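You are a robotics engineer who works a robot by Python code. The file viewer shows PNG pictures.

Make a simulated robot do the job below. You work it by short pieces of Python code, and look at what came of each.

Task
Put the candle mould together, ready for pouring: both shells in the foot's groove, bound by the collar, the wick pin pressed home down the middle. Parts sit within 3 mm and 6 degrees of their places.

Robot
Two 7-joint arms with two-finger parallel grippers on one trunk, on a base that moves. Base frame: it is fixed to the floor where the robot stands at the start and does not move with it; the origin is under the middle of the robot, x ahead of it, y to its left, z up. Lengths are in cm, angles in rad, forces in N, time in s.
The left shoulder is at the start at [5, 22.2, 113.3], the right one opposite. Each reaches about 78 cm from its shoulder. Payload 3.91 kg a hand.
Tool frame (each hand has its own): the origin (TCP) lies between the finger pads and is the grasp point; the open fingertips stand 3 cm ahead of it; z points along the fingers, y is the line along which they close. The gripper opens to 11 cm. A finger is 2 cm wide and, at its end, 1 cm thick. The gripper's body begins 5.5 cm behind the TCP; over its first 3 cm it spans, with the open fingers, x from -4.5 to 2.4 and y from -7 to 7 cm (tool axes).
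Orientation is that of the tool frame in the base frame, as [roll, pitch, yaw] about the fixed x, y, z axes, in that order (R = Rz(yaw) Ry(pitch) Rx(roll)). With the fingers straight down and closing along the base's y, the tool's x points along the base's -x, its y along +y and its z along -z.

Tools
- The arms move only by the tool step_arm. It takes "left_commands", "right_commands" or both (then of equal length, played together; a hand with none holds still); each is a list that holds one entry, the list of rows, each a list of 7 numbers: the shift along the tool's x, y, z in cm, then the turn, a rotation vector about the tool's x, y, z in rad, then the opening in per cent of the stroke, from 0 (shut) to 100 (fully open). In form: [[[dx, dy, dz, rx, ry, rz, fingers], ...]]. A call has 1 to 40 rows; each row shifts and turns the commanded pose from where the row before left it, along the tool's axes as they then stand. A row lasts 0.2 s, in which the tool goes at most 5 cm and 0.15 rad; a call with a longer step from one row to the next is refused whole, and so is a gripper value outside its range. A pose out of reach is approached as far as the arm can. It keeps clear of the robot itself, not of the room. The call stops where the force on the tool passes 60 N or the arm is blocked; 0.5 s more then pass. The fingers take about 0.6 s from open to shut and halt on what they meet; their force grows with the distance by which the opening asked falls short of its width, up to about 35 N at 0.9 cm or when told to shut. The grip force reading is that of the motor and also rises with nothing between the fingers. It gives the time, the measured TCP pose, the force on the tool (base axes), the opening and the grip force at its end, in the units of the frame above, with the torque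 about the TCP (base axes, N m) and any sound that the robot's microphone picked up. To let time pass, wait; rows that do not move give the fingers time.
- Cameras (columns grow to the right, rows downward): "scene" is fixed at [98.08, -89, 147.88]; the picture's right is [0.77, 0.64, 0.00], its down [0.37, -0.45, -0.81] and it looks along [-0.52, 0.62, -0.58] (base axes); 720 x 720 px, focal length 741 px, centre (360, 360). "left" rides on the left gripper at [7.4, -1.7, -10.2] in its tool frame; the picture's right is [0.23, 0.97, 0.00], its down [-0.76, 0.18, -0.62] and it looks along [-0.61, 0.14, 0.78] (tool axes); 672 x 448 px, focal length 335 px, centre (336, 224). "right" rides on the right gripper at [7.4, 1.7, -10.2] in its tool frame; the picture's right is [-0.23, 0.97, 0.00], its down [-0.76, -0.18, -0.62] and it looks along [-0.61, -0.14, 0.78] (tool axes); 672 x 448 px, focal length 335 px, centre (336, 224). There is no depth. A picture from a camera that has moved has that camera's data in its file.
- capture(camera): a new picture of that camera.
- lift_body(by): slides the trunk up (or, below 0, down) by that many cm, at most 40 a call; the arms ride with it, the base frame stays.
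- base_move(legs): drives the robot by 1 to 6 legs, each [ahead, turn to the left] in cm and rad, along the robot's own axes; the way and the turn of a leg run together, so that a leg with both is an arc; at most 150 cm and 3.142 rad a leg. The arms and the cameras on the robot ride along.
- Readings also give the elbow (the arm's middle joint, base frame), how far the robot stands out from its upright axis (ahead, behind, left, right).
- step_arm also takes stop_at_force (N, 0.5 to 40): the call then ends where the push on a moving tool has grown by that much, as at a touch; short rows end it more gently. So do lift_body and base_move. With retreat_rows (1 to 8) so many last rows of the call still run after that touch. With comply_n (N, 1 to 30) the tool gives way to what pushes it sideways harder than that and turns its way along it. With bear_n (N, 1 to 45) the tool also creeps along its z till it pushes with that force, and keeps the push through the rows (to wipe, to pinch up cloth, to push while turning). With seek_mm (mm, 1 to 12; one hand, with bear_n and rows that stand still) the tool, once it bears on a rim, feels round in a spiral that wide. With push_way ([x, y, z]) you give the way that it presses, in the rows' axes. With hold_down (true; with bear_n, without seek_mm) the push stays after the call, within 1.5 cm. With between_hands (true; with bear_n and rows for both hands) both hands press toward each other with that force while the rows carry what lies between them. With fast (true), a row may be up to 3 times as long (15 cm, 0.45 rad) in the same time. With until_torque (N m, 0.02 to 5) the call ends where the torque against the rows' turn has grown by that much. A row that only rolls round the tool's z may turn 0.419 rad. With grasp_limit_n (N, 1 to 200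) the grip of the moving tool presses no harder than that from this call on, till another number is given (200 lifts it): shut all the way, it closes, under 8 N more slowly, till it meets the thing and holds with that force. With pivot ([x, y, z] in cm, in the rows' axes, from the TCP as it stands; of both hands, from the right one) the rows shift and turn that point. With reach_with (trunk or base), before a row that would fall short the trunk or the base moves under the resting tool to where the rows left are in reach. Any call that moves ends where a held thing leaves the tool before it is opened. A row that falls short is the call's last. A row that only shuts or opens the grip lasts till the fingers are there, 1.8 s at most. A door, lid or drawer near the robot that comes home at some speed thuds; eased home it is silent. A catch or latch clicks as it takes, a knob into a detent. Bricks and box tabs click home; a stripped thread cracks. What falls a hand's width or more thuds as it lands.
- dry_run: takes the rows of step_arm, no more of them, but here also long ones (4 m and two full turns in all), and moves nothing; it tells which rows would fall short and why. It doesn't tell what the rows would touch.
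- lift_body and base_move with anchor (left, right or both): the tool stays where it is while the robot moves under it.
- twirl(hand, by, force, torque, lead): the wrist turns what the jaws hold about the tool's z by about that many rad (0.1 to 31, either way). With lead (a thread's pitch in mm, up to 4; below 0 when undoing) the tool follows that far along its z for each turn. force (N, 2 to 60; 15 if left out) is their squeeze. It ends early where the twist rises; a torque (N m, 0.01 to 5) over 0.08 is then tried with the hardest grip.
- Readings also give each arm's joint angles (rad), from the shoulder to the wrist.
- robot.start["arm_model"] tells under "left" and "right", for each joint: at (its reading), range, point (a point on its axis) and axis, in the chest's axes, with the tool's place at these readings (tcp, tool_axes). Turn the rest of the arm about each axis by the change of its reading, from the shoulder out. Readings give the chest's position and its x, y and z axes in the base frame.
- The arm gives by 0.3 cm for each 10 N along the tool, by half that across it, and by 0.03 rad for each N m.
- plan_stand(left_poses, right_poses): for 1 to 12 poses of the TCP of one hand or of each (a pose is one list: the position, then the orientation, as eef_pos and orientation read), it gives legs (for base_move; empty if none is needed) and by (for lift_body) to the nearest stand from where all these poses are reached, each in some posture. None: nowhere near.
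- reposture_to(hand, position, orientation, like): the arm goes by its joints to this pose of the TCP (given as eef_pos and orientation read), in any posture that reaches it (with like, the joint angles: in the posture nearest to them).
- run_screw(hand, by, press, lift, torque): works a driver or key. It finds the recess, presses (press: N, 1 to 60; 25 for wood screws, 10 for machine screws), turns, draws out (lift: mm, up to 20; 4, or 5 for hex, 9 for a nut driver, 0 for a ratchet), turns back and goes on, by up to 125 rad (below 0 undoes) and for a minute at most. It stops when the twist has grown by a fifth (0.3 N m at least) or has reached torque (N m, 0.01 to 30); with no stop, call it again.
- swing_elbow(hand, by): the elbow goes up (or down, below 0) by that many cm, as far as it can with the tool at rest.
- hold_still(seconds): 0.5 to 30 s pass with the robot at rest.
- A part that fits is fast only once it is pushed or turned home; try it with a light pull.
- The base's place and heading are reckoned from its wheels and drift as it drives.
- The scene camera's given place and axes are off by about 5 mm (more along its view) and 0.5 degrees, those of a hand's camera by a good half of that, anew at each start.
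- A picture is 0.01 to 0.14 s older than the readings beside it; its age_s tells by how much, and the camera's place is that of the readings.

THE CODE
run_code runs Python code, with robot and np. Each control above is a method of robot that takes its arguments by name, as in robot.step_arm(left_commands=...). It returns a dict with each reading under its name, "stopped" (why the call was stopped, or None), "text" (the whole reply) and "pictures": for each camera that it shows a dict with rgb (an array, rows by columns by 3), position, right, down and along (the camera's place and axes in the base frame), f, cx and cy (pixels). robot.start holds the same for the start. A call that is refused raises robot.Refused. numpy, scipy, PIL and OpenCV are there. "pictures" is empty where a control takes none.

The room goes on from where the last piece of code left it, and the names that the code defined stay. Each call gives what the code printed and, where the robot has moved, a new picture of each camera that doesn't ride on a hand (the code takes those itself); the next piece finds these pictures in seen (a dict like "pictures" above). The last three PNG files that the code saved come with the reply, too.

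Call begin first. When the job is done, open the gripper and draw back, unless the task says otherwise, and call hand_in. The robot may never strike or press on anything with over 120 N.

Request:
begin()

```text
The code runs in /workdir/runs/start0.
clock: 0.0
left_eef_pos: [40.18, 3.52, 117.42]
left_orientation: [-3.141, -0.001, -3.14]
left_force: [-0.4, -0.8, -0.8]
left_moment: [-0.01, -0.02, 0.02]
left_opening: 10.98
left_finger_force: 0.0
left_joint angles: [2.047, 0.297, -1.428, 1.471, -1.126, 1.876, -1.861]
left_elbow: [30.7, 28.97, 126.95]
right_eef_pos: [28.66, -28.43, 120.63]
right_orientation: [-3.141, -0.001, -3.141]
right_force: [0.0, -0.3, -0.2]
right_moment: [-0.02, 0.0, 0.0]
right_opening: 10.99
right_finger_force: 0.0
right_joint angles: [0.079, 2.285, 0.511, 1.962, -0.677, 1.726, -2.51]
right_elbow: [5.06, -44.08, 133.66]
trunk travel left (down, up): [-37.5, 10.7]
robot x, y, heading: [-0.16, 0.06, 0.0]
stands out: [44.7, 29.3, 35.3, 51.6]
chest position: [0.0, -0.12, 113.39]
chest axes: [[1.0, 0.0, 0.0], [0.0, 1.0, 0.0], [0.0, 0.0, 1.0]]
at 0 s; pictures: scene
```

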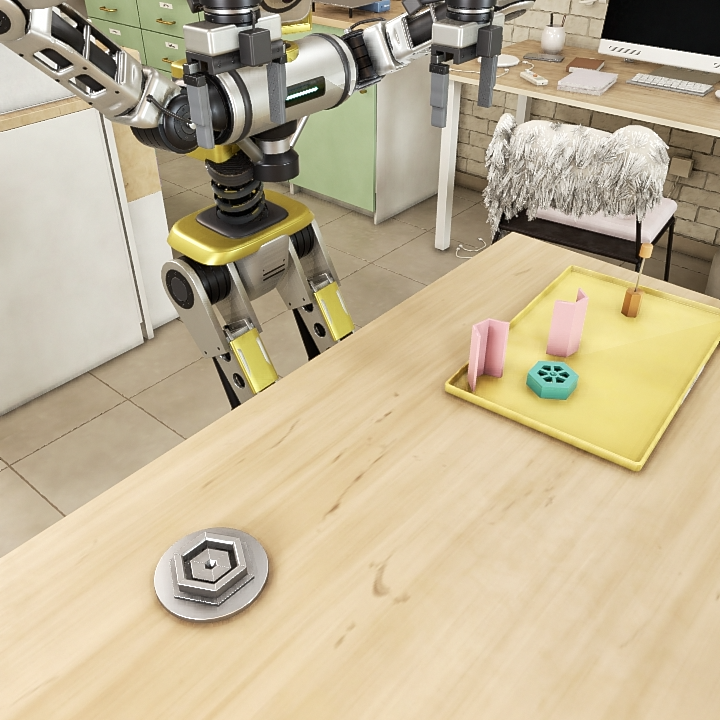

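```python
from PIL import Image
import numpy as np
print(robot.start.keys())
print(robot.start['arm_model'])
s=robot.start['pictures']['scene']
print({k:v for k,v in s.items() if k!='rgb'})
im=Image.fromarray(s['rgb'])
im.crop((420,220,720,480)).resize((1200,1040),Image.LANCZOS).save('a.png')
l=robot.capture(camera='left'); r=robot.capture(camera='right')
print(l.keys())
Image.fromarray(l['pictures']['left']['rgb']).save('l.png')
Image.fromarray(r['pictures']['right']['rgb']).save('r.png')
```

```text
dict_keys(['stopped', 'text', 'clock', 'left_eef_pos', 'left_orientation', 'left_force', 'left_moment', 'left_opening', 'left_finger_force', 'left_joint angles', 'left_elbow', 'right_eef_pos', 'right_orientation', 'right_force', 'right_moment', 'right_opening', 'right_finger_force', 'right_joint angles', 'right_elbow', 'trunk travel left (down, up)', 'robot x, y, heading', 'stands out', 'chest position', 'chest axes', 'pictures', 'arm_model'])
{'left': {'at': [2.04814, 0.29618, -1.42716, 1.47114, -1.12504, 1.87693, -1.86122], 'range': [[-1.15192, 2.96706], [-0.40143, 2.56563], [-2.56563, 2.56563], [0.03491, 2.51327], [-2.86234, 2.86234], [-2.00713, 2.00713], [-3.00197, 3.00197]], 'point': [[5.0, 15.78, 0.0], [5.0, 22.22, 0.0], [12.58, 24.83, 3.92], [30.66, 29.02, 13.6], [34.85, 21.37, 17.2], [40.22, 3.5, 23.12], [40.22, 3.49, 17.62]], 'axis': [[0.0, -1.0, 0.0], [-0.4594, 0.0, 0.8882], [-0.8496, -0.2919, -0.4394], [0.4918, -0.137, -0.8599], [-0.2744, 0.9129, -0.3023], [0.9576, 0.288, 0.0005], [-0.0007, 0.0007, 1.0]], 'slides': [False, False, False, False, False, False, False], 'tcp': [40.23, 3.48, 4.12], 'tool_axes': [[-1.0, -0.0017, -0.0007], [-0.0017, 1.0, -0.0007], [0.0007, -0.0007, -1.0]]}, 'right': {'at': [0.07906, 2.28533, 0.51068, 1.96123, -0.67632, 1.72648, -2.50961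], 'range': [[-1.15192, 2.96706], [-0.40143, 2.56563], [-2.56563, 2.56563], [0.03491, 2.51327], [-2.86234, 2.86234], [-2.00713, 2.00713], [-3.00197, 3.00197]], 'point': [[5.0, -15.78, 0.0], [5.0, -22.22, 0.0], [4.54, -28.97, 5.83], [5.14, -44.06, 20.31], [13.03, -39.84, 23.29], [28.64, -28.41, 26.33], [28.64, -28.41, 20.83]], 'axis': [[0.0, -1.0, 0.0], [-0.9969, 0.0, -0.0789], [-0.0517, -0.7554, 0.6532], [-0.5392, 0.5717, 0.6184], [0.797, 0.5836, 0.1554], [-0.5908, 0.8068, 0.0001], [0.0002, 0.0003, -1.0]], 'slides': [False, False, False, False, False, False, False], 'tcp': [28.65, -28.41, 7.33], 'tool_axes': [[-1.0, -0.0001, -0.0002], [-0.0001, 1.0, 0.0003], [0.0002, 0.0003, -1.0]]}}
{'position': array([ 98.08, -89.  , 147.88]), 'right': array([0.7696, 0.6385, 0.    ]), 'down': array([ 0.3734, -0.4501, -0.8112]), 'along': array([-0.5179,  0.6243, -0.5848]), 'f': 741.1, 'cx': 360.0, 'cy': 360.0, 'age_s': 0.064}
dict_keys(['stopped', 'text', 'taken', 'pictures'])
at 0 s; pictures: a.png, l.png, r.png
```

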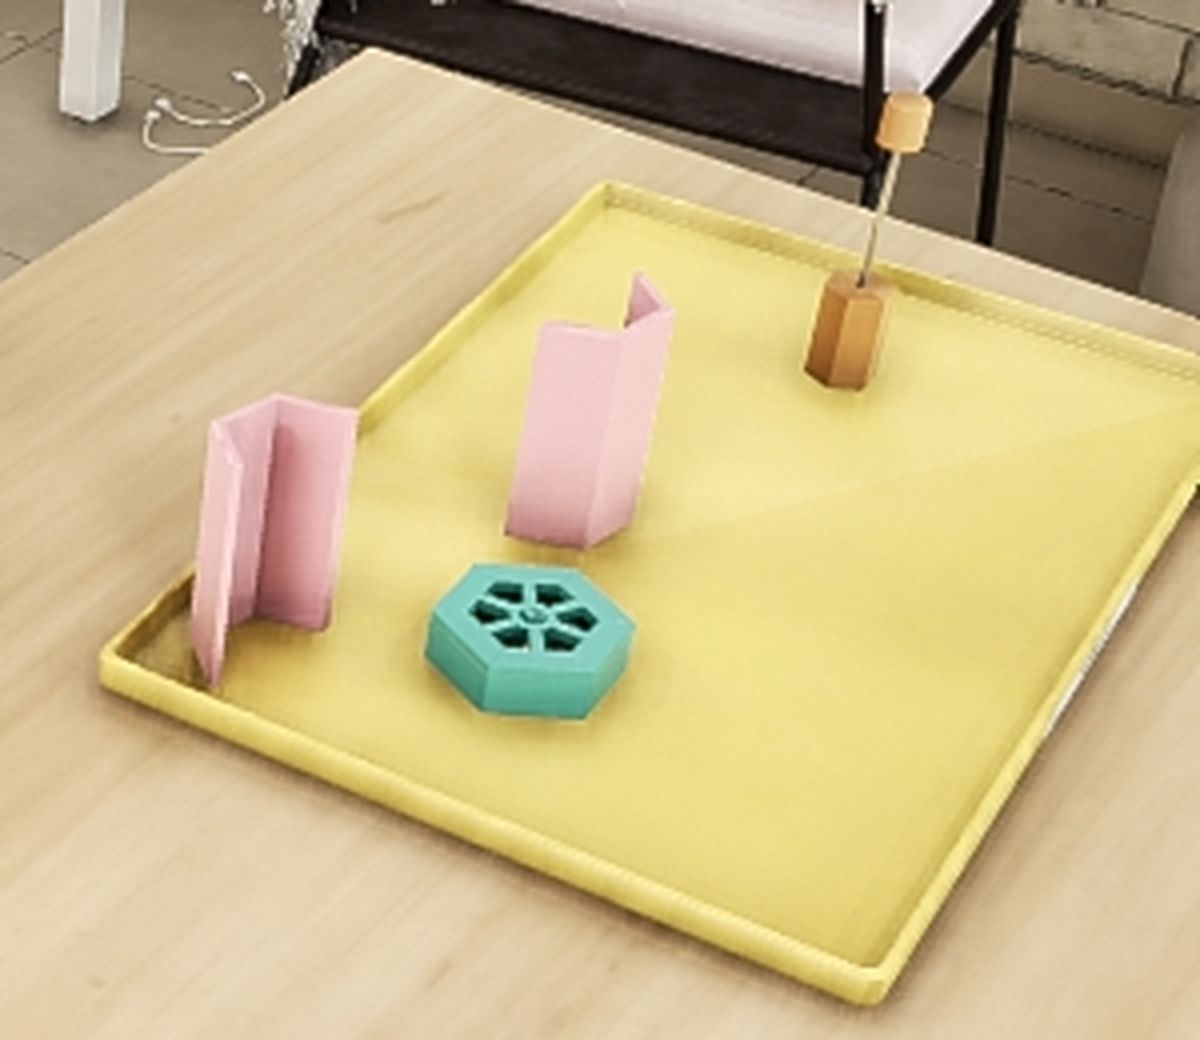

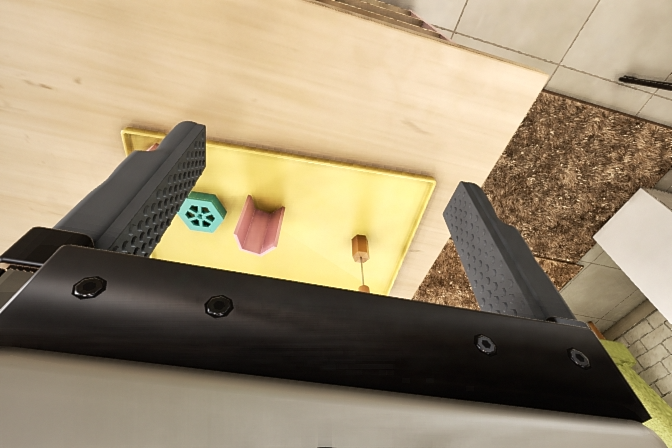

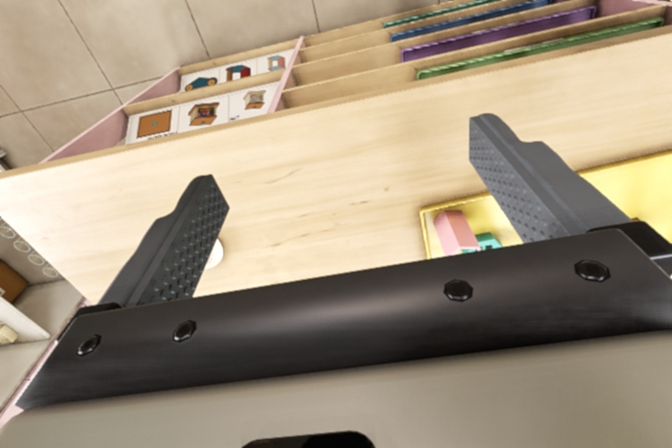

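```python
from scipy.spatial.transform import Rotation as Rot
import cv2
def ray(p,u,v):
    d=np.array(p['along'])+(u-p['cx'])/p['f']*np.array(p['right'])+(v-p['cy'])/p['f']*np.array(p['down'])
    return np.array(p['position'],float),d/np.linalg.norm(d)
def onz(p,u,v,z):
    o,d=ray(p,u,v); return o+d*(z-o[2])/d[2]
def proj(p,X):
    X=np.array(X,float)-np.array(p['position'])
    z=X@np.array(p['along'])
    return np.stack([p['cx']+p['f']*(X@np.array(p['right']))/z,p['cy']+p['f']*(X@np.array(p['down']))/z],-1)
def tri(obs):
    A=np.zeros((3,3));b=np.zeros(3)
    for p,u,v in obs:
        o,d=ray(p,u,v);M=np.eye(3)-np.outer(d,d);A+=M;b+=M@o
    X=np.linalg.solve(A,b)
    return X,[np.round(proj(p,X)-[u,v],1) for p,u,v in obs]
np.set_printoptions(precision=3,suppress=True)
S0=s;L0=l['pictures']['left'];R0=r['pictures']['right']
print('collar',tri([(S0,553,373),(L0,202,214)]))
print('tray corner',tri([(S0,571,266),(L0,435,178)]))
print('tray corner',tri([(S0,445,383),(L0,122,128)]))
print('pin base top',tri([(S0,635,290),(L0,361,256)]))
print('table corner',tri([(S0,513,232),(L0,549,75)]))
Image.fromarray(S0['rgb']).crop((140,510,290,640)).resize((1050,910),Image.LANCZOS).save('a.png')
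```

```text
collar (array([ 66.778, -10.759,  87.796]), [array([-1.7,  0.6]), array([0.8, 1.4])])
tray corner (array([53.756, 21.171, 86.221]), [array([-0.9,  0.5]), array([0.5, 1.1])])
tray corner (array([ 55.96 , -20.742,  86.761]), [array([-2.4,  0.2]), array([1.8, 2.3])])
pin base top (array([67.547, 13.886, 89.931]), [array([-0.5,  0.4]), array([0.3, 0.5])])
table corner (array([37.894, 29.343, 84.704]), [array([-0.4,  0.2]), array([0.2, 0.6])])
at 0 s; pictures: a.png
```

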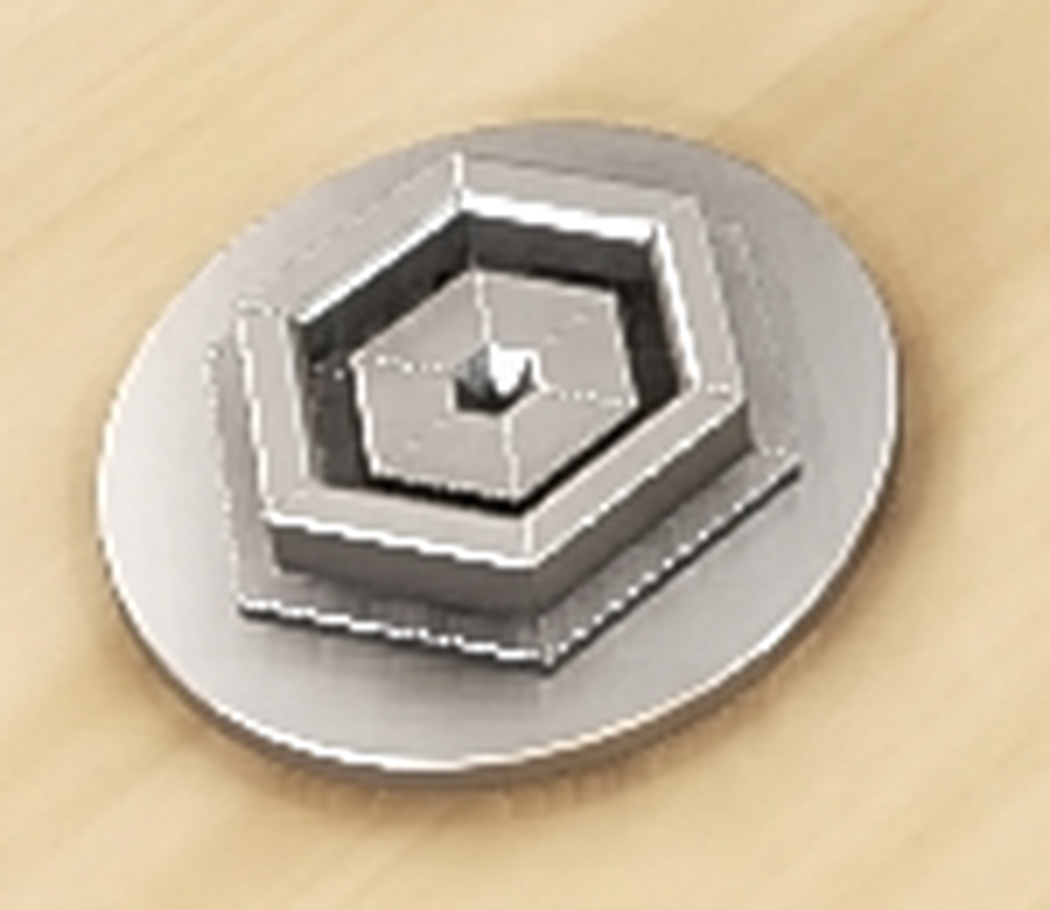

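```python
print('foot',onz(S0,211,564,86.8), onz(S0,154,580,85.4),onz(S0,269,565,85.4))
for nm,pts in dict(A=[(473,391),(468,380),(484,374),(502,377)],B=[(546,353),(566,357),(578,349)],pin=[(622,313),(636,316)],col=[(526,384),(541,398),(566,400),(577,388)]).items():
    print(nm,[onz(S0,u,v,85.3) for u,v in pts])
print(onz(S0,0,557,85),onz(S0,513,232,85))
print(onz(S0,641,471,85))
```

```text
foot [ 55.008 -60.88   86.8  ] [ 51.086 -65.298  85.4  ] [ 58.77  -56.463  85.4  ]
A [array([ 59.147, -17.914,  85.3  ]), array([ 57.267, -16.259,  85.3  ]), array([ 58.238, -13.645,  85.3  ]), array([ 60.55 , -12.636,  85.3  ])]
B [array([62.485, -3.469, 85.3  ]), array([65.205, -2.52 , 85.3  ]), array([65.623,  0.463, 85.3  ])]
pin [array([66.458, 14.086, 85.3  ]), array([68.523, 14.649, 85.3  ])]
col [array([ 63.934, -11.911,  85.3  ]), array([ 67.03 , -13.356,  85.3  ]), array([ 69.823, -11.596,  85.3  ]), array([69.767, -8.239, 85.3  ])]
[ 35.824 -73.721  85.   ] [38.195 28.908 85.   ]
[ 82.93  -17.869  85.   ]
at 0 s; pictures: none, as the robot has not moved
```

```python
ST=dict(robot.start)
GR={'left':100.,'right':100.}
def upd(r):
    for k,v in r.items():
        if k not in('pictures',): ST[k]=v
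    return r
def pose(h):
    return np.array(ST[h+'_eef_pos'],float),Rot.from_euler('xyz',ST[h+'_orientation']).as_matrix()
RD=np.array([[-1,0,0],[0,1,0],[0,0,-1.]])
def Rz(a): return Rot.from_euler('z',a,degrees=True).as_matrix()
def Ry(a): return Rot.from_euler('y',a,degrees=True).as_matrix()
def Rx(a): return Rot.from_euler('x',a,degrees=True).as_matrix()
def rows_to(p0,R0,p1,R1,g,ms=3.0,ma=0.12,n=None):
    rv=Rot.from_matrix(R0.T@R1).as_rotvec()
    if n is None: n=max(1,int(np.ceil(max(np.linalg.norm(p1-p0)/ms,np.linalg.norm(rv)/ma))))
    rows=[];R=R0.copy();dR=Rot.from_rotvec(rv/n).as_matrix()
    for i in range(n):
        rows.append([float(x) for x in list(R.T@((p1-p0)/n))+list(rv/n)+[g]])
        R=R@dR
    return rows
def show(h):
    p,R=pose(h)
    print(h,'pos',p,'rpy',np.round(np.degrees(ST[h+'_orientation']),2),'F',ST[h+'_force'],'M',ST[h+'_moment'],'open',ST[h+'_opening'],'ff',ST[h+'_finger_force'],'stop',ST['stopped'])
def step(h,rows,**kw):
    r=upd(robot.step_arm(**{h+'_commands':[rows]},**kw)); return r
def move(h,p1=None,R1=None,g=None,ms=3.0,ma=0.12,n=None,quiet=False,tail=0,**kw):
    p0,R0=pose(h)
    p1=p0 if p1 is None else np.array(p1,float); R1=R0 if R1 is None else R1
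    if g is not None: GR[h]=g
    rows=rows_to(p0,R0,p1,R1,GR[h],ms,ma,n)+[[0,0,0,0,0,0,GR[h]]]*tail
    while rows:
        r=step(h,rows[:40],**kw); rows=rows[40:]
        if r['stopped']: break
    if not quiet: show(h)
    return r
def dry(h,p1,R1):
    p0,R0=pose(h)
    r=robot.dry_run(**{h+'_commands':[rows_to(p0,R0,np.array(p1,float),R1,GR[h],4,0.14)]})
    print(r['text'])
def cap(c,name=None,crop=None,sc=1):
    p=robot.capture(camera=c)['pictures'][c]
    if name:
        im=Image.fromarray(p['rgb'])
        if crop: im=im.crop(crop)
        if sc!=1: im=im.resize((int(im.width*sc),int(im.height*sc)),Image.LANCZOS)
        im.save(name)
    return p
dry('right',[24,-34,120],Ry(35)@RD)
r=move('right',[24,-34,120],Ry(35)@RD)
print(r['text'])
P=cap('right','r.png',sc=1.5)
print(P['position'],P['along'])
```

```text
every row is in reach
right pos [ 24.02 -33.87 119.91] rpy [179.91 -34.49 179.97] F [0.6, -0.3, 0.4] M [0.0, -0.02, 0.03] open 10.99 ff 0.0 stop None
clock: 1.8
left_eef_pos: [40.18, 3.5, 117.43]
left_orientation: [-3.141, -0.001, -3.14]
left_force: [-0.6, 0.2, 0.2]
left_moment: [-0.01, 0.0, 0.0]
left_opening: 10.98
left_finger_force: 0.1
left_joint angles: [2.047, 0.297, -1.428, 1.471, -1.126, 1.876, -1.861]
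left_elbow: [30.7, 28.97, 126.95]
right_eef_pos: [24.02, -33.87, 119.91]
right_orientation: [3.14, -0.602, 3.141]
right_force: [0.6, -0.3, 0.4]
right_moment: [0.0, -0.02, 0.03]
right_opening: 10.99
right_finger_force: 0.0
right_joint angles: [0.026, 2.557, 0.065, 1.827, -0.463, 2.009, -2.923]
right_elbow: [6.51, -38.31, 138.42]
right joints allow a turn about the tool's z of: [5.934, 0.0]
trunk travel left (down, up): [-37.5, 10.7]
robot x, y, heading: [-0.16, 0.06, 0.0]
stands out: [44.7, 29.3, 35.3, 45.1]
chest position: [0.0, -0.13, 113.42]
chest axes: [[1.0, 0.0, 0.0], [0.0, 1.0, 0.0001], [0.0, -0.0001, 1.0]]
[ 23.74 -32.17 132.4 ] [ 0.056 -0.14  -0.989]
at 2 s; pictures: scene, r.png
```

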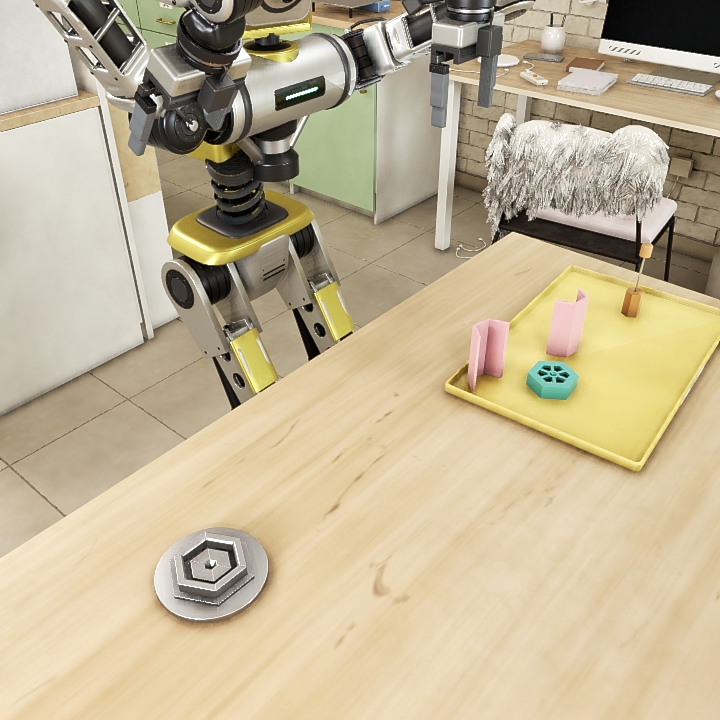

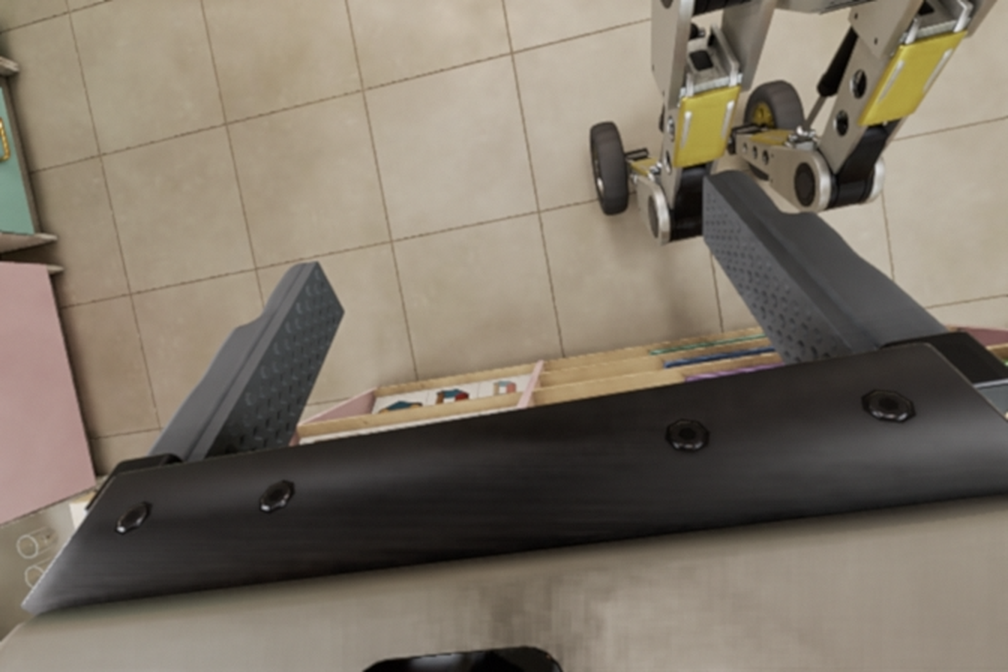

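```python
print('divider',tri([(R0,302,37),(P,543/1.5,361/1.5)]))
print('end',tri([(R0,180,67),(P,377/1.5,389/1.5)]))
print('yellow plate right leg lower-left',tri([(S0,255,393),(P,677/1.5,166/1.5)]))
print('yellow plate left leg ',tri([(S0,337,341),(P,862/1.5,125/1.5)]))
for z in (20,30,40,50): print(z,onz(P,690/1.5,243/1.5,z),onz(P,860/1.5,205/1.5,z))
def pp(p,R): return [float(x) for x in list(p)+list(Rot.from_matrix(R).as_euler('xyz'))]
r=robot.plan_stand(right_poses=[pp([55,-61,92],RD),pp([55,-61,108],RD),pp([59,-15,92],RD),pp([64,-1,92],RD),pp([67,-11,88],RD),pp([67.5,14,96],RD),pp([67.5,14,104],RD)])
print(r)
```

```text
divider (array([ 37.028, -40.526,  20.001]), [array([0.5, 0.9]), array([-0.4, -0.7])])
end (array([ 38.484, -87.085,   4.136]), [array([0.7, 0.9]), array([-0.4, -0.7])])
yellow plate right leg lower-left (array([  8.839, -13.88 ,  57.091]), [array([-0.,  0.]), array([0.1, 0. ])])
yellow plate left leg  (array([ 8.777, 10.808, 56.525]), [array([ 0.1, -0. ]), array([-0.1, -0. ])])
20 [17.907 -4.929 20.   ] [17.201 28.952 20.   ]
30 [18.426 -7.353 30.   ] [17.783 23.514 30.   ]
40 [18.945 -9.777 40.   ] [18.364 18.076 40.   ]
50 [ 19.464 -12.2    50.   ] [18.946 12.638 50.   ]
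{'stopped': None, 'text': 'legs: [[0.0, -1.107], [16.77, 0.0], [0.0, 2.154]]\nby: 0.0', 'legs': [[0.0, -1.107], [16.77, 0.0], [0.0, 2.154]], 'by': 0.0, 'pictures': {}}
at 2 s; pictures: scene
```

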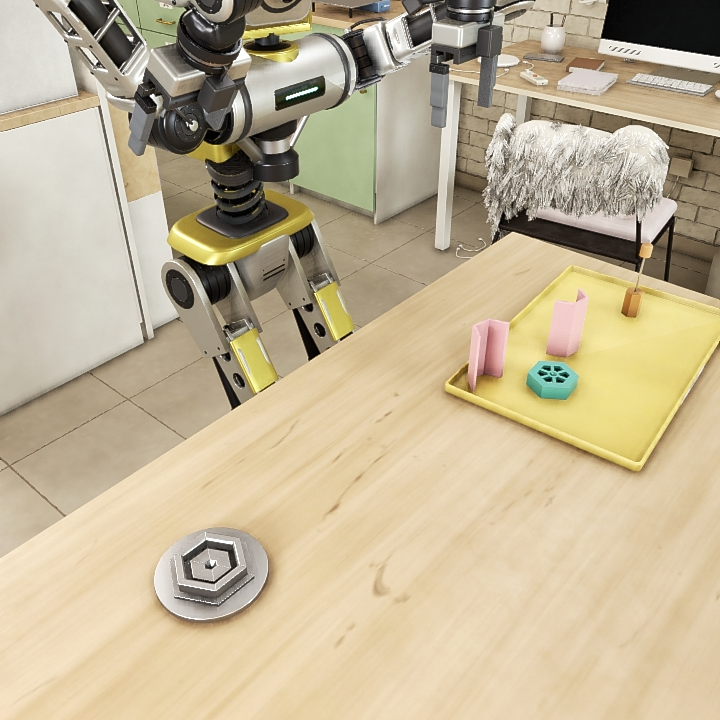

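```python
r=move('right',[28,-30,120],RD)
r=upd(robot.base_move(legs=[[10,0],[0,0.33]]))
print(r['text'])
for p in ([55,-61,92],[55,-61,108],[59,-15,92],[64,-1,92],[67,-11,88],[67.5,14,96],[67.5,14,104]):
    print(p,end=' ');dry('right',p,RD)
```

```text
right pos [ 27.95 -30.11 120.05] rpy [-179.97   -0.11 -179.74] F [-0.9, 1.2, 0.0] M [-0.01, 0.03, -0.02] open 10.99 ff 0.2 stop None
clock: 5.9
left_eef_pos: [46.88, 16.35, 117.33]
left_orientation: [3.141, 0.001, -2.808]
left_force: [0.4, -0.8, 0.4]
left_moment: [0.0, 0.0, 0.0]
left_opening: 10.98
left_finger_force: 0.0
left_joint angles: [2.047, 0.297, -1.426, 1.471, -1.126, 1.878, -1.861]
left_elbow: [29.52, 37.48, 127.05]
right_eef_pos: [46.02, -19.4, 120.05]
right_orientation: [-3.14, -0.008, -2.805]
right_force: [-0.6, -0.7, -0.2]
right_moment: [0.03, 0.01, 0.01]
right_opening: 10.99
right_finger_force: 0.0
right_joint angles: [0.173, 2.299, 0.379, 1.981, -0.672, 1.714, -2.588]
right_elbow: [27.27, -40.4, 133.5]
trunk travel left (down, up): [-37.5, 10.8]
robot x, y, heading: [9.91, -0.07, 0.326]
stands out: [44.7, 29.3, 35.4, 51.4]
chest position: [10.01, 0.01, 113.16]
chest axes: [[0.9455, 0.3256, 0.0], [-0.3256, 0.9455, -0.0002], [0.0, 0.0002, 1.0]]
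[55, -61, 92] right hand would fall short: row 8, 9, 10, 11, 12, 13 (row 8: joint 7 at its end (1 is at the shoulder); short by 1.1 cm and 0.0 rad; another posture of the arm reaches the last pose; with reach_with the robot looks for a place from which the rows are in reach)
[55, -61, 108] right hand would fall short: row 8, 9, 10, 11, 12 (row 8: joint 6, 7 at its end (1 is at the shoulder); short by 3.9 cm and 0.017 rad; another posture of the arm reaches the last pose; with reach_with the robot looks for a place from which the rows are in reach)
[59, -15, 92] every row is in reach
[64, -1, 92] right hand would fall short: row 10 (row 10: joint 1, 2 at its end (1 is at the shoulder); short by 2.2 cm and 0.017 rad; another posture of the arm reaches the last pose; with reach_with the robot looks for a place from which the rows are in reach)
[67, -11, 88] every row is in reach
[67.5, 14, 96] right hand would fall short: row 8, 9, 10, 11, 12 (row 8: joint 1, 2 at its end (1 is at the shoulder); short by 1.9 cm and 0.017 rad; another posture of the arm reaches the last pose; with reach_with the robot looks for a place from which the rows are in reach)
[67.5, 14, 104] right hand would fall short: row 7, 8, 9, 10, 11 (row 7: joint 1, 2 at its end (1 is at the shoulder); short by 1.1 cm and 0.0 rad; another posture of the arm reaches the last pose; with reach_with the robot looks for a place from which the rows are in reach)
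at 6 s; pictures: scene
```

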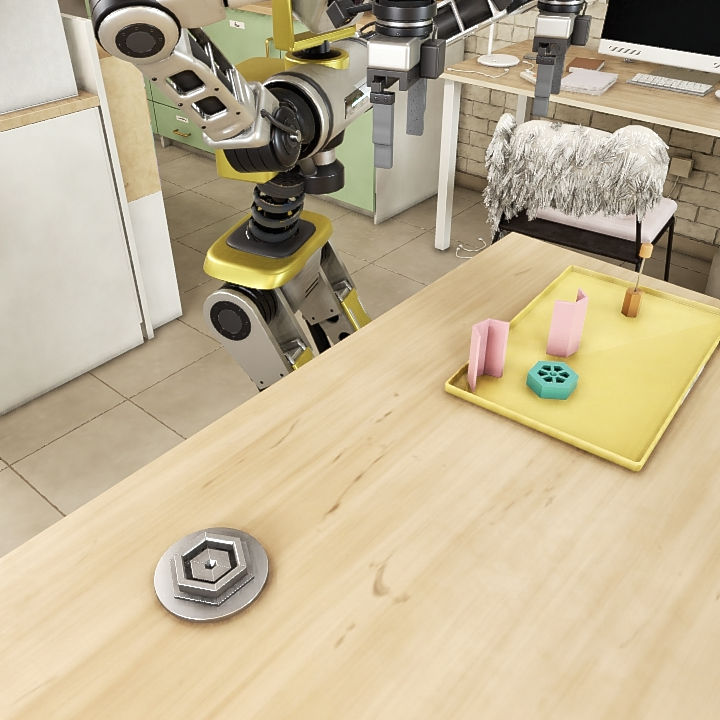

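```python
from scipy.optimize import least_squares
AM=robot.start['arm_model']
def fk(h,q,full=False):
    m=AM[h];R=np.eye(3);t=np.zeros(3);pts=[]
    for i in range(7):
        a=np.array(m['axis'][i]);a=a/np.linalg.norm(a);p=np.array(m['point'][i])
        pts.append(R@p+t)
        Ri=Rot.from_rotvec(a*(q[i]-m['at'][i])).as_matrix()
        t=t+R@(p-Ri@p);R=R@Ri
    C=np.array(ST['chest axes']).T;c=np.array(ST['chest position'])
    P=C@(R@np.array(m['tcp'])+t)+c;RR=C@R@np.array(m['tool_axes']).T
    if full: return P,RR,[C@p+c for p in pts]
    return P,RR
print(fk('right',ST['right_joint angles']),pose('right'))
def ik(h,p,R,q0,w=0.02,qref=None):
    rg=np.array(AM[h]['range']);mid=rg.mean(1);half=(rg[:,1]-rg[:,0])/2
    def f(q):
        P,RR=fk(h,q)
        return np.r_[P-p,30*Rot.from_matrix(RR@R.T).as_rotvec(),0.15*((q-mid)/half)**3, (w*(q-qref) if qref is not None else [])]
    s=least_squares(f,np.clip(q0,rg[:,0]+1e-3,rg[:,1]-1e-3),bounds=(rg[:,0],rg[:,1]))
    return s.x,np.linalg.norm(s.fun[:6]),np.min(np.minimum(s.x-rg[:,0],rg[:,1]-s.x))
rng=np.random.default_rng(0)
rg=np.array(AM['right']['range'])
for p,yaw in (([55,-61,94],0),([59,-15,94],0),([67.5,14,100],30)):
    sols=[]
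    for k in range(14):
        q,e,mg=ik('right',np.array(p),Rz(yaw)@RD,rng.uniform(rg[:,0],rg[:,1]))
        if e<0.1 and not any(np.abs(q-x).max()<0.2 for x in sols):
            sols.append(q);print(p,q,round(mg,2),'elbow',fk('right',q,True)[2][3])
```

```text
(array([ 46.166, -19.349, 119.965]), array([[-0.944, -0.329, -0.008],
       [-0.329,  0.944, -0.005],
       [ 0.009, -0.002, -1.   ]])) (array([ 46.02, -19.4 , 120.05]), array([[-0.944, -0.33 , -0.007],
       [-0.33 ,  0.944, -0.004],
       [ 0.008, -0.002, -1.   ]]))
[55, -61, 94] [ 1.707  0.739  1.672  1.014 -1.759 -1.461 -1.406] 0.55 elbow [ 48.353 -33.036 115.771]
[55, -61, 94] [-0.529  1.335  0.922  1.014 -1.951  1.775  2.718] 0.23 elbow [ 29.922 -47.63  107.898]
[55, -61, 94] [-0.887  2.289 -1.11   1.015 -2.575 -1.121 -1.168] 0.27 elbow [ 43.55  -36.88  123.999]
[55, -61, 94] [-0.509  1.332  0.913  1.014  1.18  -1.78  -0.426] 0.23 elbow [ 29.967 -47.59  107.758]
[55, -61, 94] [ 0.683  1.78  -1.006  1.015  1.878 -1.397 -0.41 ] 0.61 elbow [ 29.646 -47.884 117.368]
[55, -61, 94] [1.844 0.754 1.766 1.014 1.193 1.361 1.765] 0.65 elbow [ 47.698 -33.568 118.274]
[59, -15, 94] [ 2.304 -0.369  2.532  1.902  0.959  0.866  2.516] 0.03 elbow [ 39.653  -3.054 130.791]
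[59, -15, 94] [ 1.618  1.144 -1.635  1.902  1.583 -1.545  1.09 ] 0.46 elbow [ 43.89  -39.59  113.721]
[59, -15, 94] [ 1.652  1.142 -1.676  1.902 -1.549  1.53  -2.052] 0.48 elbow [ 43.893 -39.573 114.121]
[67.5, 14, 100] [ 1.689  0.022 -1.604  0.654  1.667 -1.646  0.442] 0.36 elbow [ 49.516  -8.469 116.63 ]
[67.5, 14, 100] [ 1.717  0.02  -1.687  0.654 -1.392  1.618 -2.704] 0.3 elbow [ 49.417  -8.445 117.284]
at 6 s; pictures: none, as the robot has not moved
```

```python
q,e,mg=ik('right',np.array([50,-56,112]),Rz(-30)@RD,np.array([0.683,1.78,-1.006,1.015,1.878,-1.397,-0.41]))
print(q,e,mg,fk('right',q,True)[2][3])
x=pp([50,-56,112],Rz(-30)@RD)
r=upd(robot.reposture_to(hand='right',position=x[:3],orientation=x[3:],like=[float(v) for v in q]))
print(r['text'])
P=cap('right','r.png',sc=1.5)
```

```text
[ 0.59   2.162 -0.707  1.275  2.041 -1.682  0.222] 0.000579247424287831 0.3253390411175314 [ 23.293 -45.812 126.899]
clock: 11.5
left_eef_pos: [46.87, 16.35, 117.33]
left_orientation: [3.141, 0.001, -2.808]
left_force: [-0.3, -0.4, -0.1]
left_moment: [0.02, -0.01, 0.02]
left_opening: 10.98
left_finger_force: 0.1
left_joint angles: [2.047, 0.297, -1.426, 1.471, -1.126, 1.878, -1.861]
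left_elbow: [29.38, 37.49, 126.73]
right_eef_pos: [49.98, -56.11, 111.95]
right_orientation: [3.139, 0.002, 2.619]
right_force: [-0.7, 0.1, -0.5]
right_moment: [-0.02, 0.03, 0.0]
right_opening: 10.99
right_finger_force: 0.0
right_joint angles: [0.597, 2.157, -0.709, 1.278, 2.035, -1.682, 0.225]
right_elbow: [23.17, -45.81, 126.8]
trunk travel left (down, up): [-37.5, 10.8]
robot x, y, heading: [9.91, -0.07, 0.326]
stands out: [44.7, 29.3, 35.3, 71.5]
chest position: [10.01, -0.01, 113.15]
chest axes: [[0.9454, 0.3259, 0.0001], [-0.3259, 0.9454, 0.0], [-0.0001, 0.0, 1.0]]
at 11 s; pictures: scene, r.png
```

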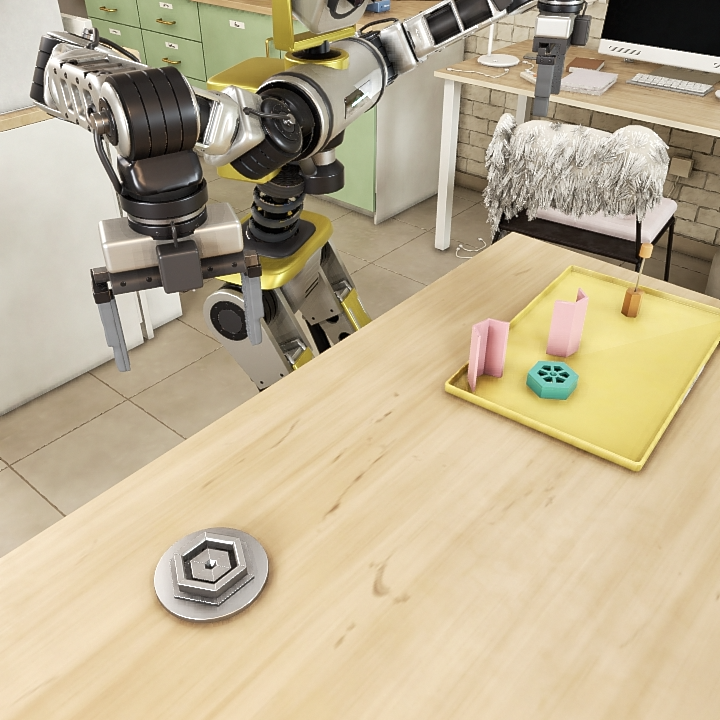

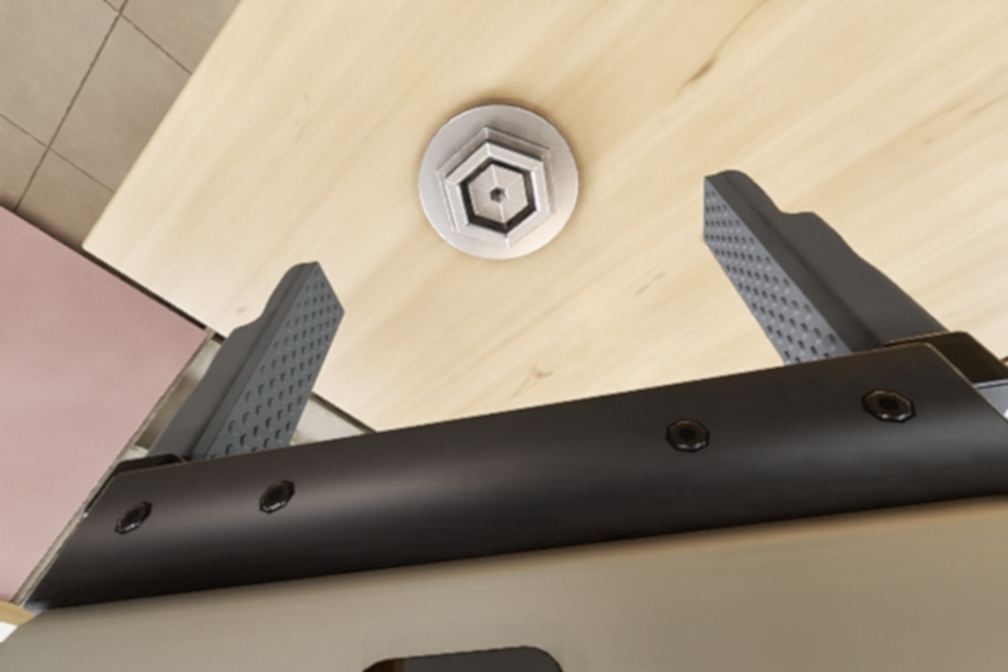

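```python
def view(h='right',name=None,**k):
    r=upd(robot.hold_still(seconds=0.5))
    p=cap(h,name,**k); p['tp'],p['tR']=pose(h); return p
FV=[view()]
for yaw,z in ((-30,95),(-90,95),(-140,95),(30,95),(80,95)):
    dry('right',[55,-61,z],Rz(yaw)@RD) if yaw!=30 else None
    if yaw==30: move('right',[55,-61,z],Rz(-50)@RD,quiet=True)
    move('right',[55,-61,z],Rz(yaw)@RD)
    FV.append(view()); print(ST['right_joint angles'])
def sheet(vs,name,X,half=110,sc=3,cols=3):
    ims=[]
    for p in vs:
        u,v=proj(p,X);u=int(u);v=int(v)
        ims.append(Image.fromarray(p['rgb']).crop((u-half,v-half,u+half,v+half)).resize((2*half*sc,)*2,Image.LANCZOS))
    W=2*half*sc;o=Image.new('RGB',(W*cols,W*((len(ims)+cols-1)//cols)))
    for i,m in enumerate(ims): o.paste(m,((i%cols)*W,(i//cols)*W))
    o.save(name)
sheet(FV,'a.png',[55,-61,86.8],half=100,sc=3)
```

```text
every row is in reach
right pos [ 55.02 -60.9   94.83] rpy [179.97   0.11 150.06] F [-0.8, 0.1, -0.2] M [-0.02, -0.02, 0.01] open 10.99 ff 0.0 stop None
[0.604, 1.803, -0.948, 1.025, 1.911, -1.395, 0.113]
every row is in reach
right pos [ 55.01 -61.19  94.94] rpy [-179.91    0.     89.84] F [-0.8, -0.1, -0.6] M [0.01, -0.02, -0.04] open 10.99 ff 0.2 stop None
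[0.485, 1.817, -0.883, 1.005, 1.965, -1.375, 1.14]
every row is in reach
right pos [ 54.98 -60.83  95.03] rpy [-179.62    0.     39.76] F [-0.3, 0.0, -0.1] M [0.01, 0.02, 0.01] open 10.99 ff 0.0 stop None
[0.429, 1.829, -0.862, 1.011, 2.004, -1.361, 2.012]
right pos [ 54.87 -60.91  94.94] rpy [-179.97    0.   -149.83] F [0.1, -0.1, 0.2] M [-0.02, 0.0, 0.02] open 10.99 ff 0.0 stop None
[0.667, 1.796, -0.972, 1.021, 1.876, -1.419, -0.934]
every row is in reach
right pos [ 54.95 -61.15  95.03] rpy [-179.97    0.    -99.81] F [0.4, 0.5, 0.3] M [-0.01, 0.0, 0.01] open 10.99 ff 0.1 stop None
[0.714, 1.778, -0.984, 1.004, 1.847, -1.44, -1.808]
at 28 s; pictures: scene, a.png
```

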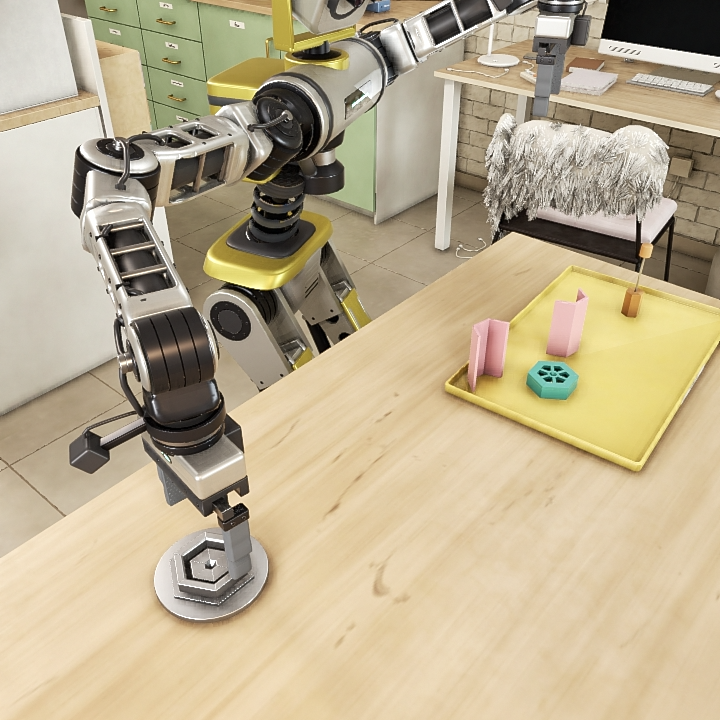

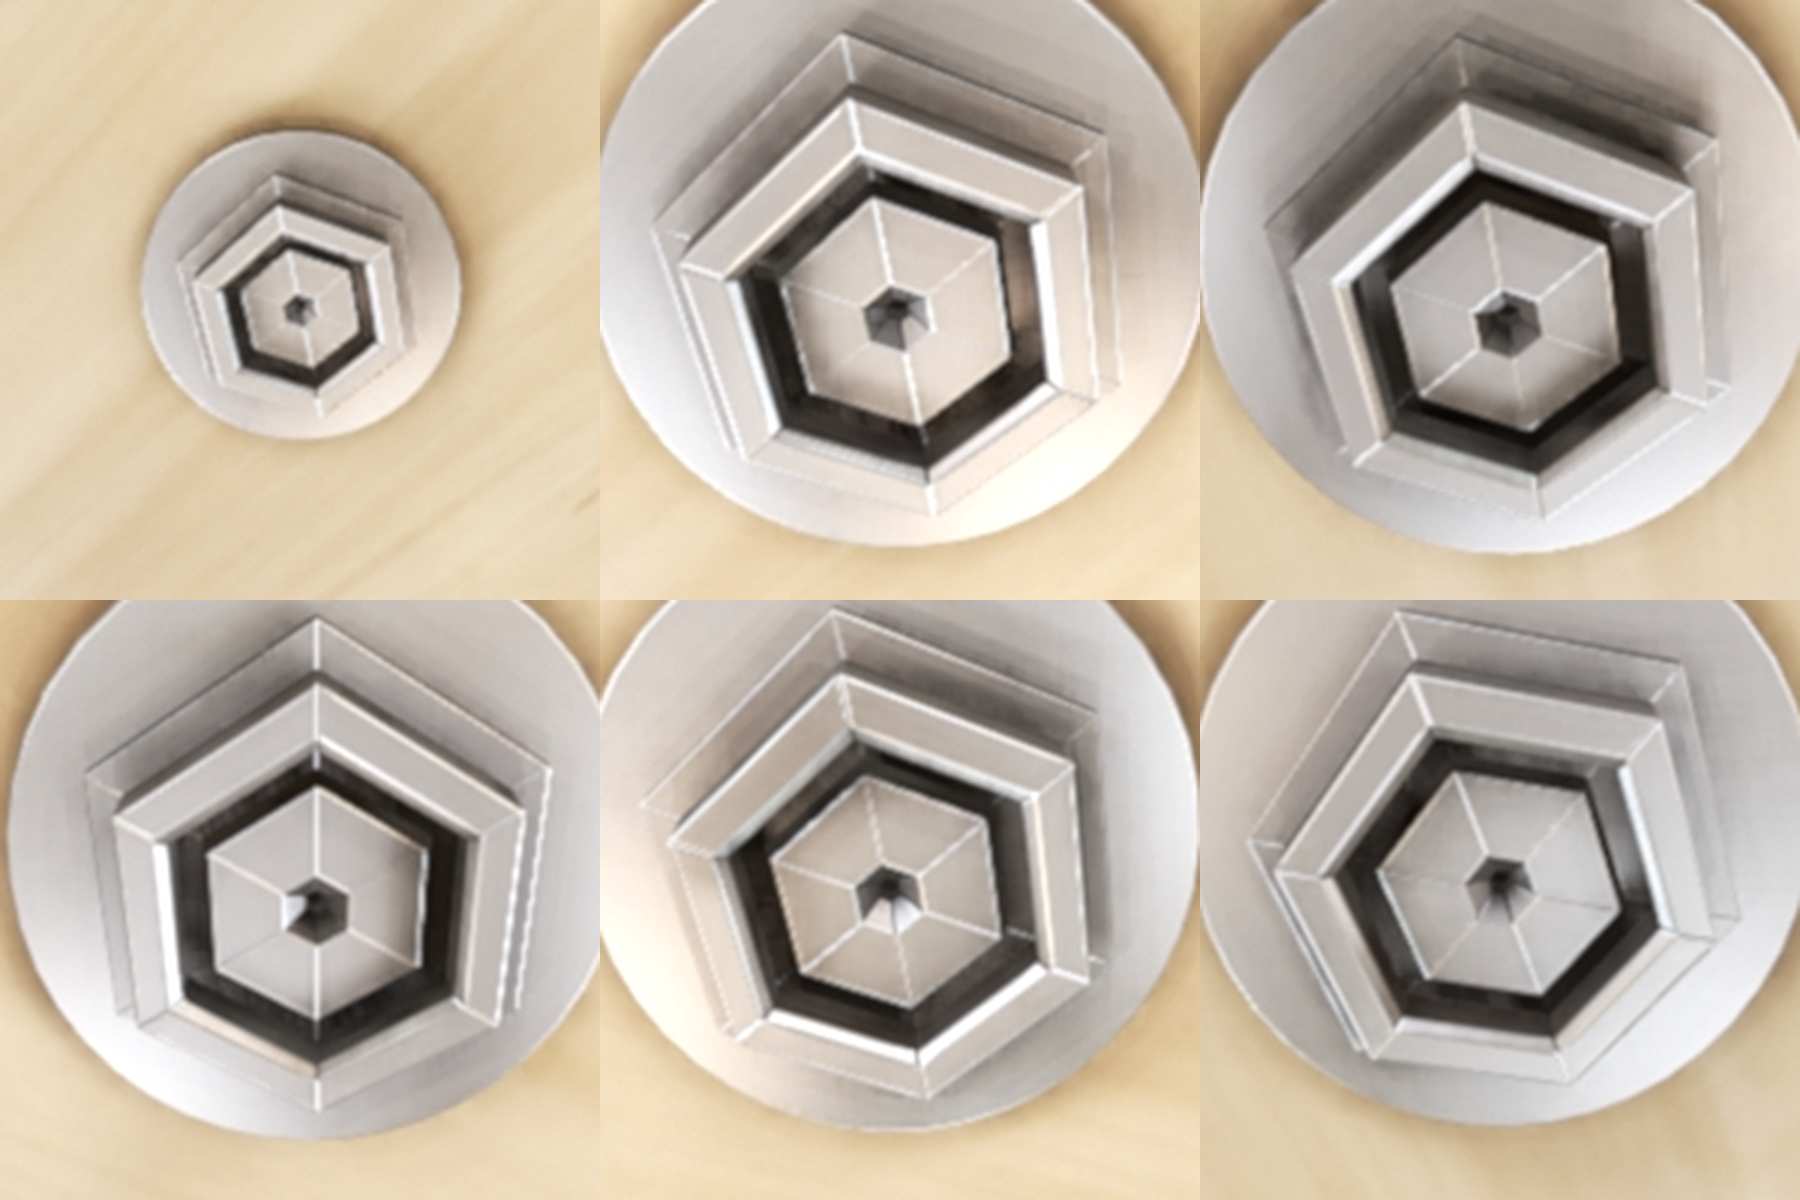

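```python
def unsheet(p,X,i,pts,half=100,sc=3,cols=3):
    u,v=proj(p,X);u=int(u);v=int(v);W=2*half*sc
    pts=np.array(pts,float)-[(i%cols)*W,(i//cols)*W]
    return pts/sc+[u-half,v-half]   # edge coordinates (pixel centre = +0.5)
Oo={1:[(850,98),(1081,188),(1097,400),(934,514),(745,455),(683,267)],2:[(1464,102),(1692,190),(1706,403),(1542,517),(1355,464),(1294,272)],3:[(317,683),(523,813),(499,1023),(318,1108),(138,1023),(115,820)],4:[(840,675),(1073,767),(1088,980),(927,1097),(735,1038),(670,846)],5:[(1413,675),(1660,717),(1712,937),(1565,1080),(1372,1058),(1279,876)],0:[(279,205),(388,247),(194,283)]}
Cc={1:[(874,197),(995,239),(1011,353),(920,424),(811,391),(783,282)],2:[(1485,203),(1607,245),(1622,358),(1530,427),(1421,396),(1392,288)],3:[(317,786),(428,852),(421,965),(317,1018),(217,967),(208,855)],4:[(864,776),(986,819),(1001,934),(910,1005),(800,972),(771,861)],5:[(1454,772),(1585,792),(1622,905),(1541,992),(1426,978),(1378,873)]}
Hh={0:[(300,310)],1:[(899,319)],2:[(1508,325)],3:[(316,910)],4:[(888,900)],5:[(1498,888)]}
X0=[55,-61,86.8]
obs=[(k,i,unsheet(FV[i],X0,i,d[i])) for k,d in (('O',Oo),('C',Cc),('H',Hh)) for i in d]
def corr(p,c):
    q=dict(p);R=p['tR'];dR=R@Rot.from_rotvec(c[:3]).as_matrix()@R.T
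    for k in('right','down','along'): q[k]=dR@np.array(p[k])
    q['position']=np.array(p['position'])+R@c[3:6]; return q
def hexv(x,y,z,r,th): 
    a=np.radians(th+60*np.arange(6));return np.c_[x+r*np.cos(a),y+r*np.sin(a),np.full(6,z)]
for k,i,pts in obs[:2]: print([onz(FV[i],u,v,87.0) for u,v in pts])
def res(x):
    c=x[:6];fx,fy,th,rO,zO,rC,zC=x[6:13];out=[]
    for k,i,pts in obs:
        p=corr(FV[i],c)
        V={'O':hexv(fx,fy,zO,rO,th),'C':hexv(fx,fy,zC,rC,th),'H':np.array([[fx,fy,zC]])}[k]
        uv=proj(p,V)
        for q in pts:
            d=uv-q;out+=list(d[np.argmin((d**2).sum(1))]/0.6)
    return np.r_[out,c[:3]/0.005,c[3:6]/0.25]
best=min((least_squares(res,np.r_[np.zeros(6),55,-61,t,3.8,87,2.2,86.6]) for t in (0,20,40)),key=lambda s:s.cost)
print(best.x,np.std(best.fun[:-6])*.6); print(np.sqrt(np.diag(np.linalg.inv(best.jac.T@best.jac))))
CAL=best.x[:6].copy()
```

```text
[array([ 51.795, -59.131,  87.   ]), array([ 55.589, -57.208,  87.   ]), array([ 59.124, -59.477,  87.   ]), array([ 58.927, -63.726,  87.   ]), array([ 55.124, -65.606,  87.   ]), array([ 51.706, -63.407,  87.   ])]
[array([ 55.165, -57.42 ,  87.   ]), array([ 58.706, -59.689,  87.   ]), array([ 58.53 , -63.879,  87.   ]), array([ 54.772, -65.826,  87.   ]), array([ 51.22 , -63.636,  87.   ]), array([ 51.404, -59.492,  87.   ])]
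[  0.001   0.004   0.012   0.268   0.1    -0.269  55.004 -61.314  27.033
   4.222  87.176   2.397  86.431] 0.9014148752803635
[0.002 0.002 0.004 0.119 0.045 0.248 0.005 0.007 0.277 0.07  0.407 0.041
 0.418]
at 28 s; pictures: none, as the robot has not moved
```

```python
f=best.fun[:-6].reshape(-1,2)*.6;j=0
for k,i,pts in obs:
    print(k,i,np.round(f[j:j+len(pts)].mean(0),2),np.round(f[j:j+len(pts)].std(0),2));j+=len(pts)
for p in FV: print(p['tR'].T@(p['position']-p['tp']),p['tR'].T@p['along'],p['tR'].T@p['right'],p['f'])
```

```text
O 1 [-1.4  -0.52] [0.67 0.8 ]
O 2 [ 0.79 -0.44] [0.28 0.77]
O 3 [0.64 0.45] [0.52 0.69]
O 4 [0.5  0.29] [0.48 0.75]
O 5 [-0.2   0.33] [0.95 1.15]
O 0 [-0.64 -0.39] [1.03 0.27]
C 1 [-1.44 -0.48] [0.36 0.45]
C 2 [ 0.46 -0.61] [0.34 0.73]
C 3 [0.44 0.04] [0.4  0.49]
C 4 [0.73 0.55] [0.34 0.44]
C 5 [-0.5   0.47] [0.41 0.74]
H 0 [0.04 0.45] [0. 0.]
H 1 [-1.43 -0.6 ] [0. 0.]
H 2 [ 0.94 -1.  ] [0. 0.]
H 3 [1.06 0.55] [0. 0.]
H 4 [0.96 0.18] [0. 0.]
H 5 [0.5  1.08] [0. 0.]
[  7.298   1.953 -10.223] [-0.607 -0.141  0.782] [-0.227  0.974  0.   ] 334.7
[  7.3     1.756 -10.184] [-0.606 -0.143  0.783] [-0.229  0.974  0.   ] 334.7
[  7.466   1.66  -10.328] [-0.607 -0.141  0.782] [-0.228  0.974 -0.001] 334.7
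[  7.384   1.706 -10.181] [-0.607 -0.142  0.782] [-0.227  0.974  0.   ] 334.7
[  7.341   1.643 -10.341] [-0.607 -0.142  0.782] [-0.227  0.974  0.   ] 334.7
[  7.236   1.606 -10.243] [-0.606 -0.141  0.783] [-0.226  0.974  0.   ] 334.7
at 28 s; pictures: none, as the robot has not moved
```

```python
CT=np.mean([p['tR'].T@(p['position']-p['tp']) for p in FV],0);print(CT)
CT=np.array([7.4,1.7,-10.2])
def corr(p,c,w=0.5):
    q=dict(p);R=p['tR'];dR=R@Rot.from_rotvec(c[:3]).as_matrix()@R.T
    for k in('right','down','along'): q[k]=dR@np.array(p[k])
    q['position']=(1-w)*np.array(p['position'])+w*(p['tp']+R@CT)+R@c[3:6]; return q
_c=corr
for w in (0,0.5,1):
    corr=lambda p,c,w=w:_c(p,c,w)
    b=least_squares(res,best.x);print(w,b.x,np.std(b.fun[:-6])*.6)
corr=_c
a=robot.hold_still(seconds=0.5);print(a['right_eef_pos'],a['right_joint angles'])
a=robot.hold_still(seconds=0.5);print(a['right_eef_pos'],a['right_joint angles'])
for i in range(3): print(cap('right')['position'])
for i in range(4):
    a=step('right',[[0,0,0,0,0,0,100]]);print(a['right_eef_pos'],a['right_joint angles'],cap('right')['position'])
```

```text
[  7.338   1.721 -10.25 ]
0 [  0.001   0.004   0.012   0.268   0.1    -0.269  55.004 -61.314  27.033
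   4.222  87.176   2.397  86.431] 0.9014148172198948
0.5 [ -0.003   0.004   0.008   0.339  -0.005  -0.319  54.978 -61.345  27.214
   4.273  86.961   2.426  86.204] 0.8995526693341755
1 [ -0.007   0.005   0.004   0.54   -0.089  -0.35   54.952 -61.384  27.396
   4.401  86.379   2.5    85.594] 0.9997295110755338
[54.95, -61.15, 95.04] [0.714, 1.778, -0.984, 1.004, 1.847, -1.44, -1.806]
[54.94, -61.16, 95.04] [0.714, 1.778, -0.984, 1.004, 1.847, -1.44, -1.806]
[ 52.09 -68.03 105.26]
[ 52.09 -68.03 105.26]
[ 52.09 -68.03 105.26]
[54.94, -61.16, 95.04] [0.714, 1.778, -0.984, 1.004, 1.847, -1.44, -1.806] [ 52.09 -68.03 105.26]
[54.95, -61.15, 95.04] [0.714, 1.778, -0.984, 1.004, 1.847, -1.44, -1.806] [ 52.09 -68.03 105.26]
[54.95, -61.15, 95.04] [0.714, 1.778, -0.984, 1.004, 1.847, -1.44, -1.806] [ 52.1  -68.03 105.26]
[54.95, -61.15, 95.04] [0.714, 1.778, -0.984, 1.004, 1.847, -1.44, -1.806] [ 52.1  -68.03 105.26]
at 30 s; pictures: scene
```

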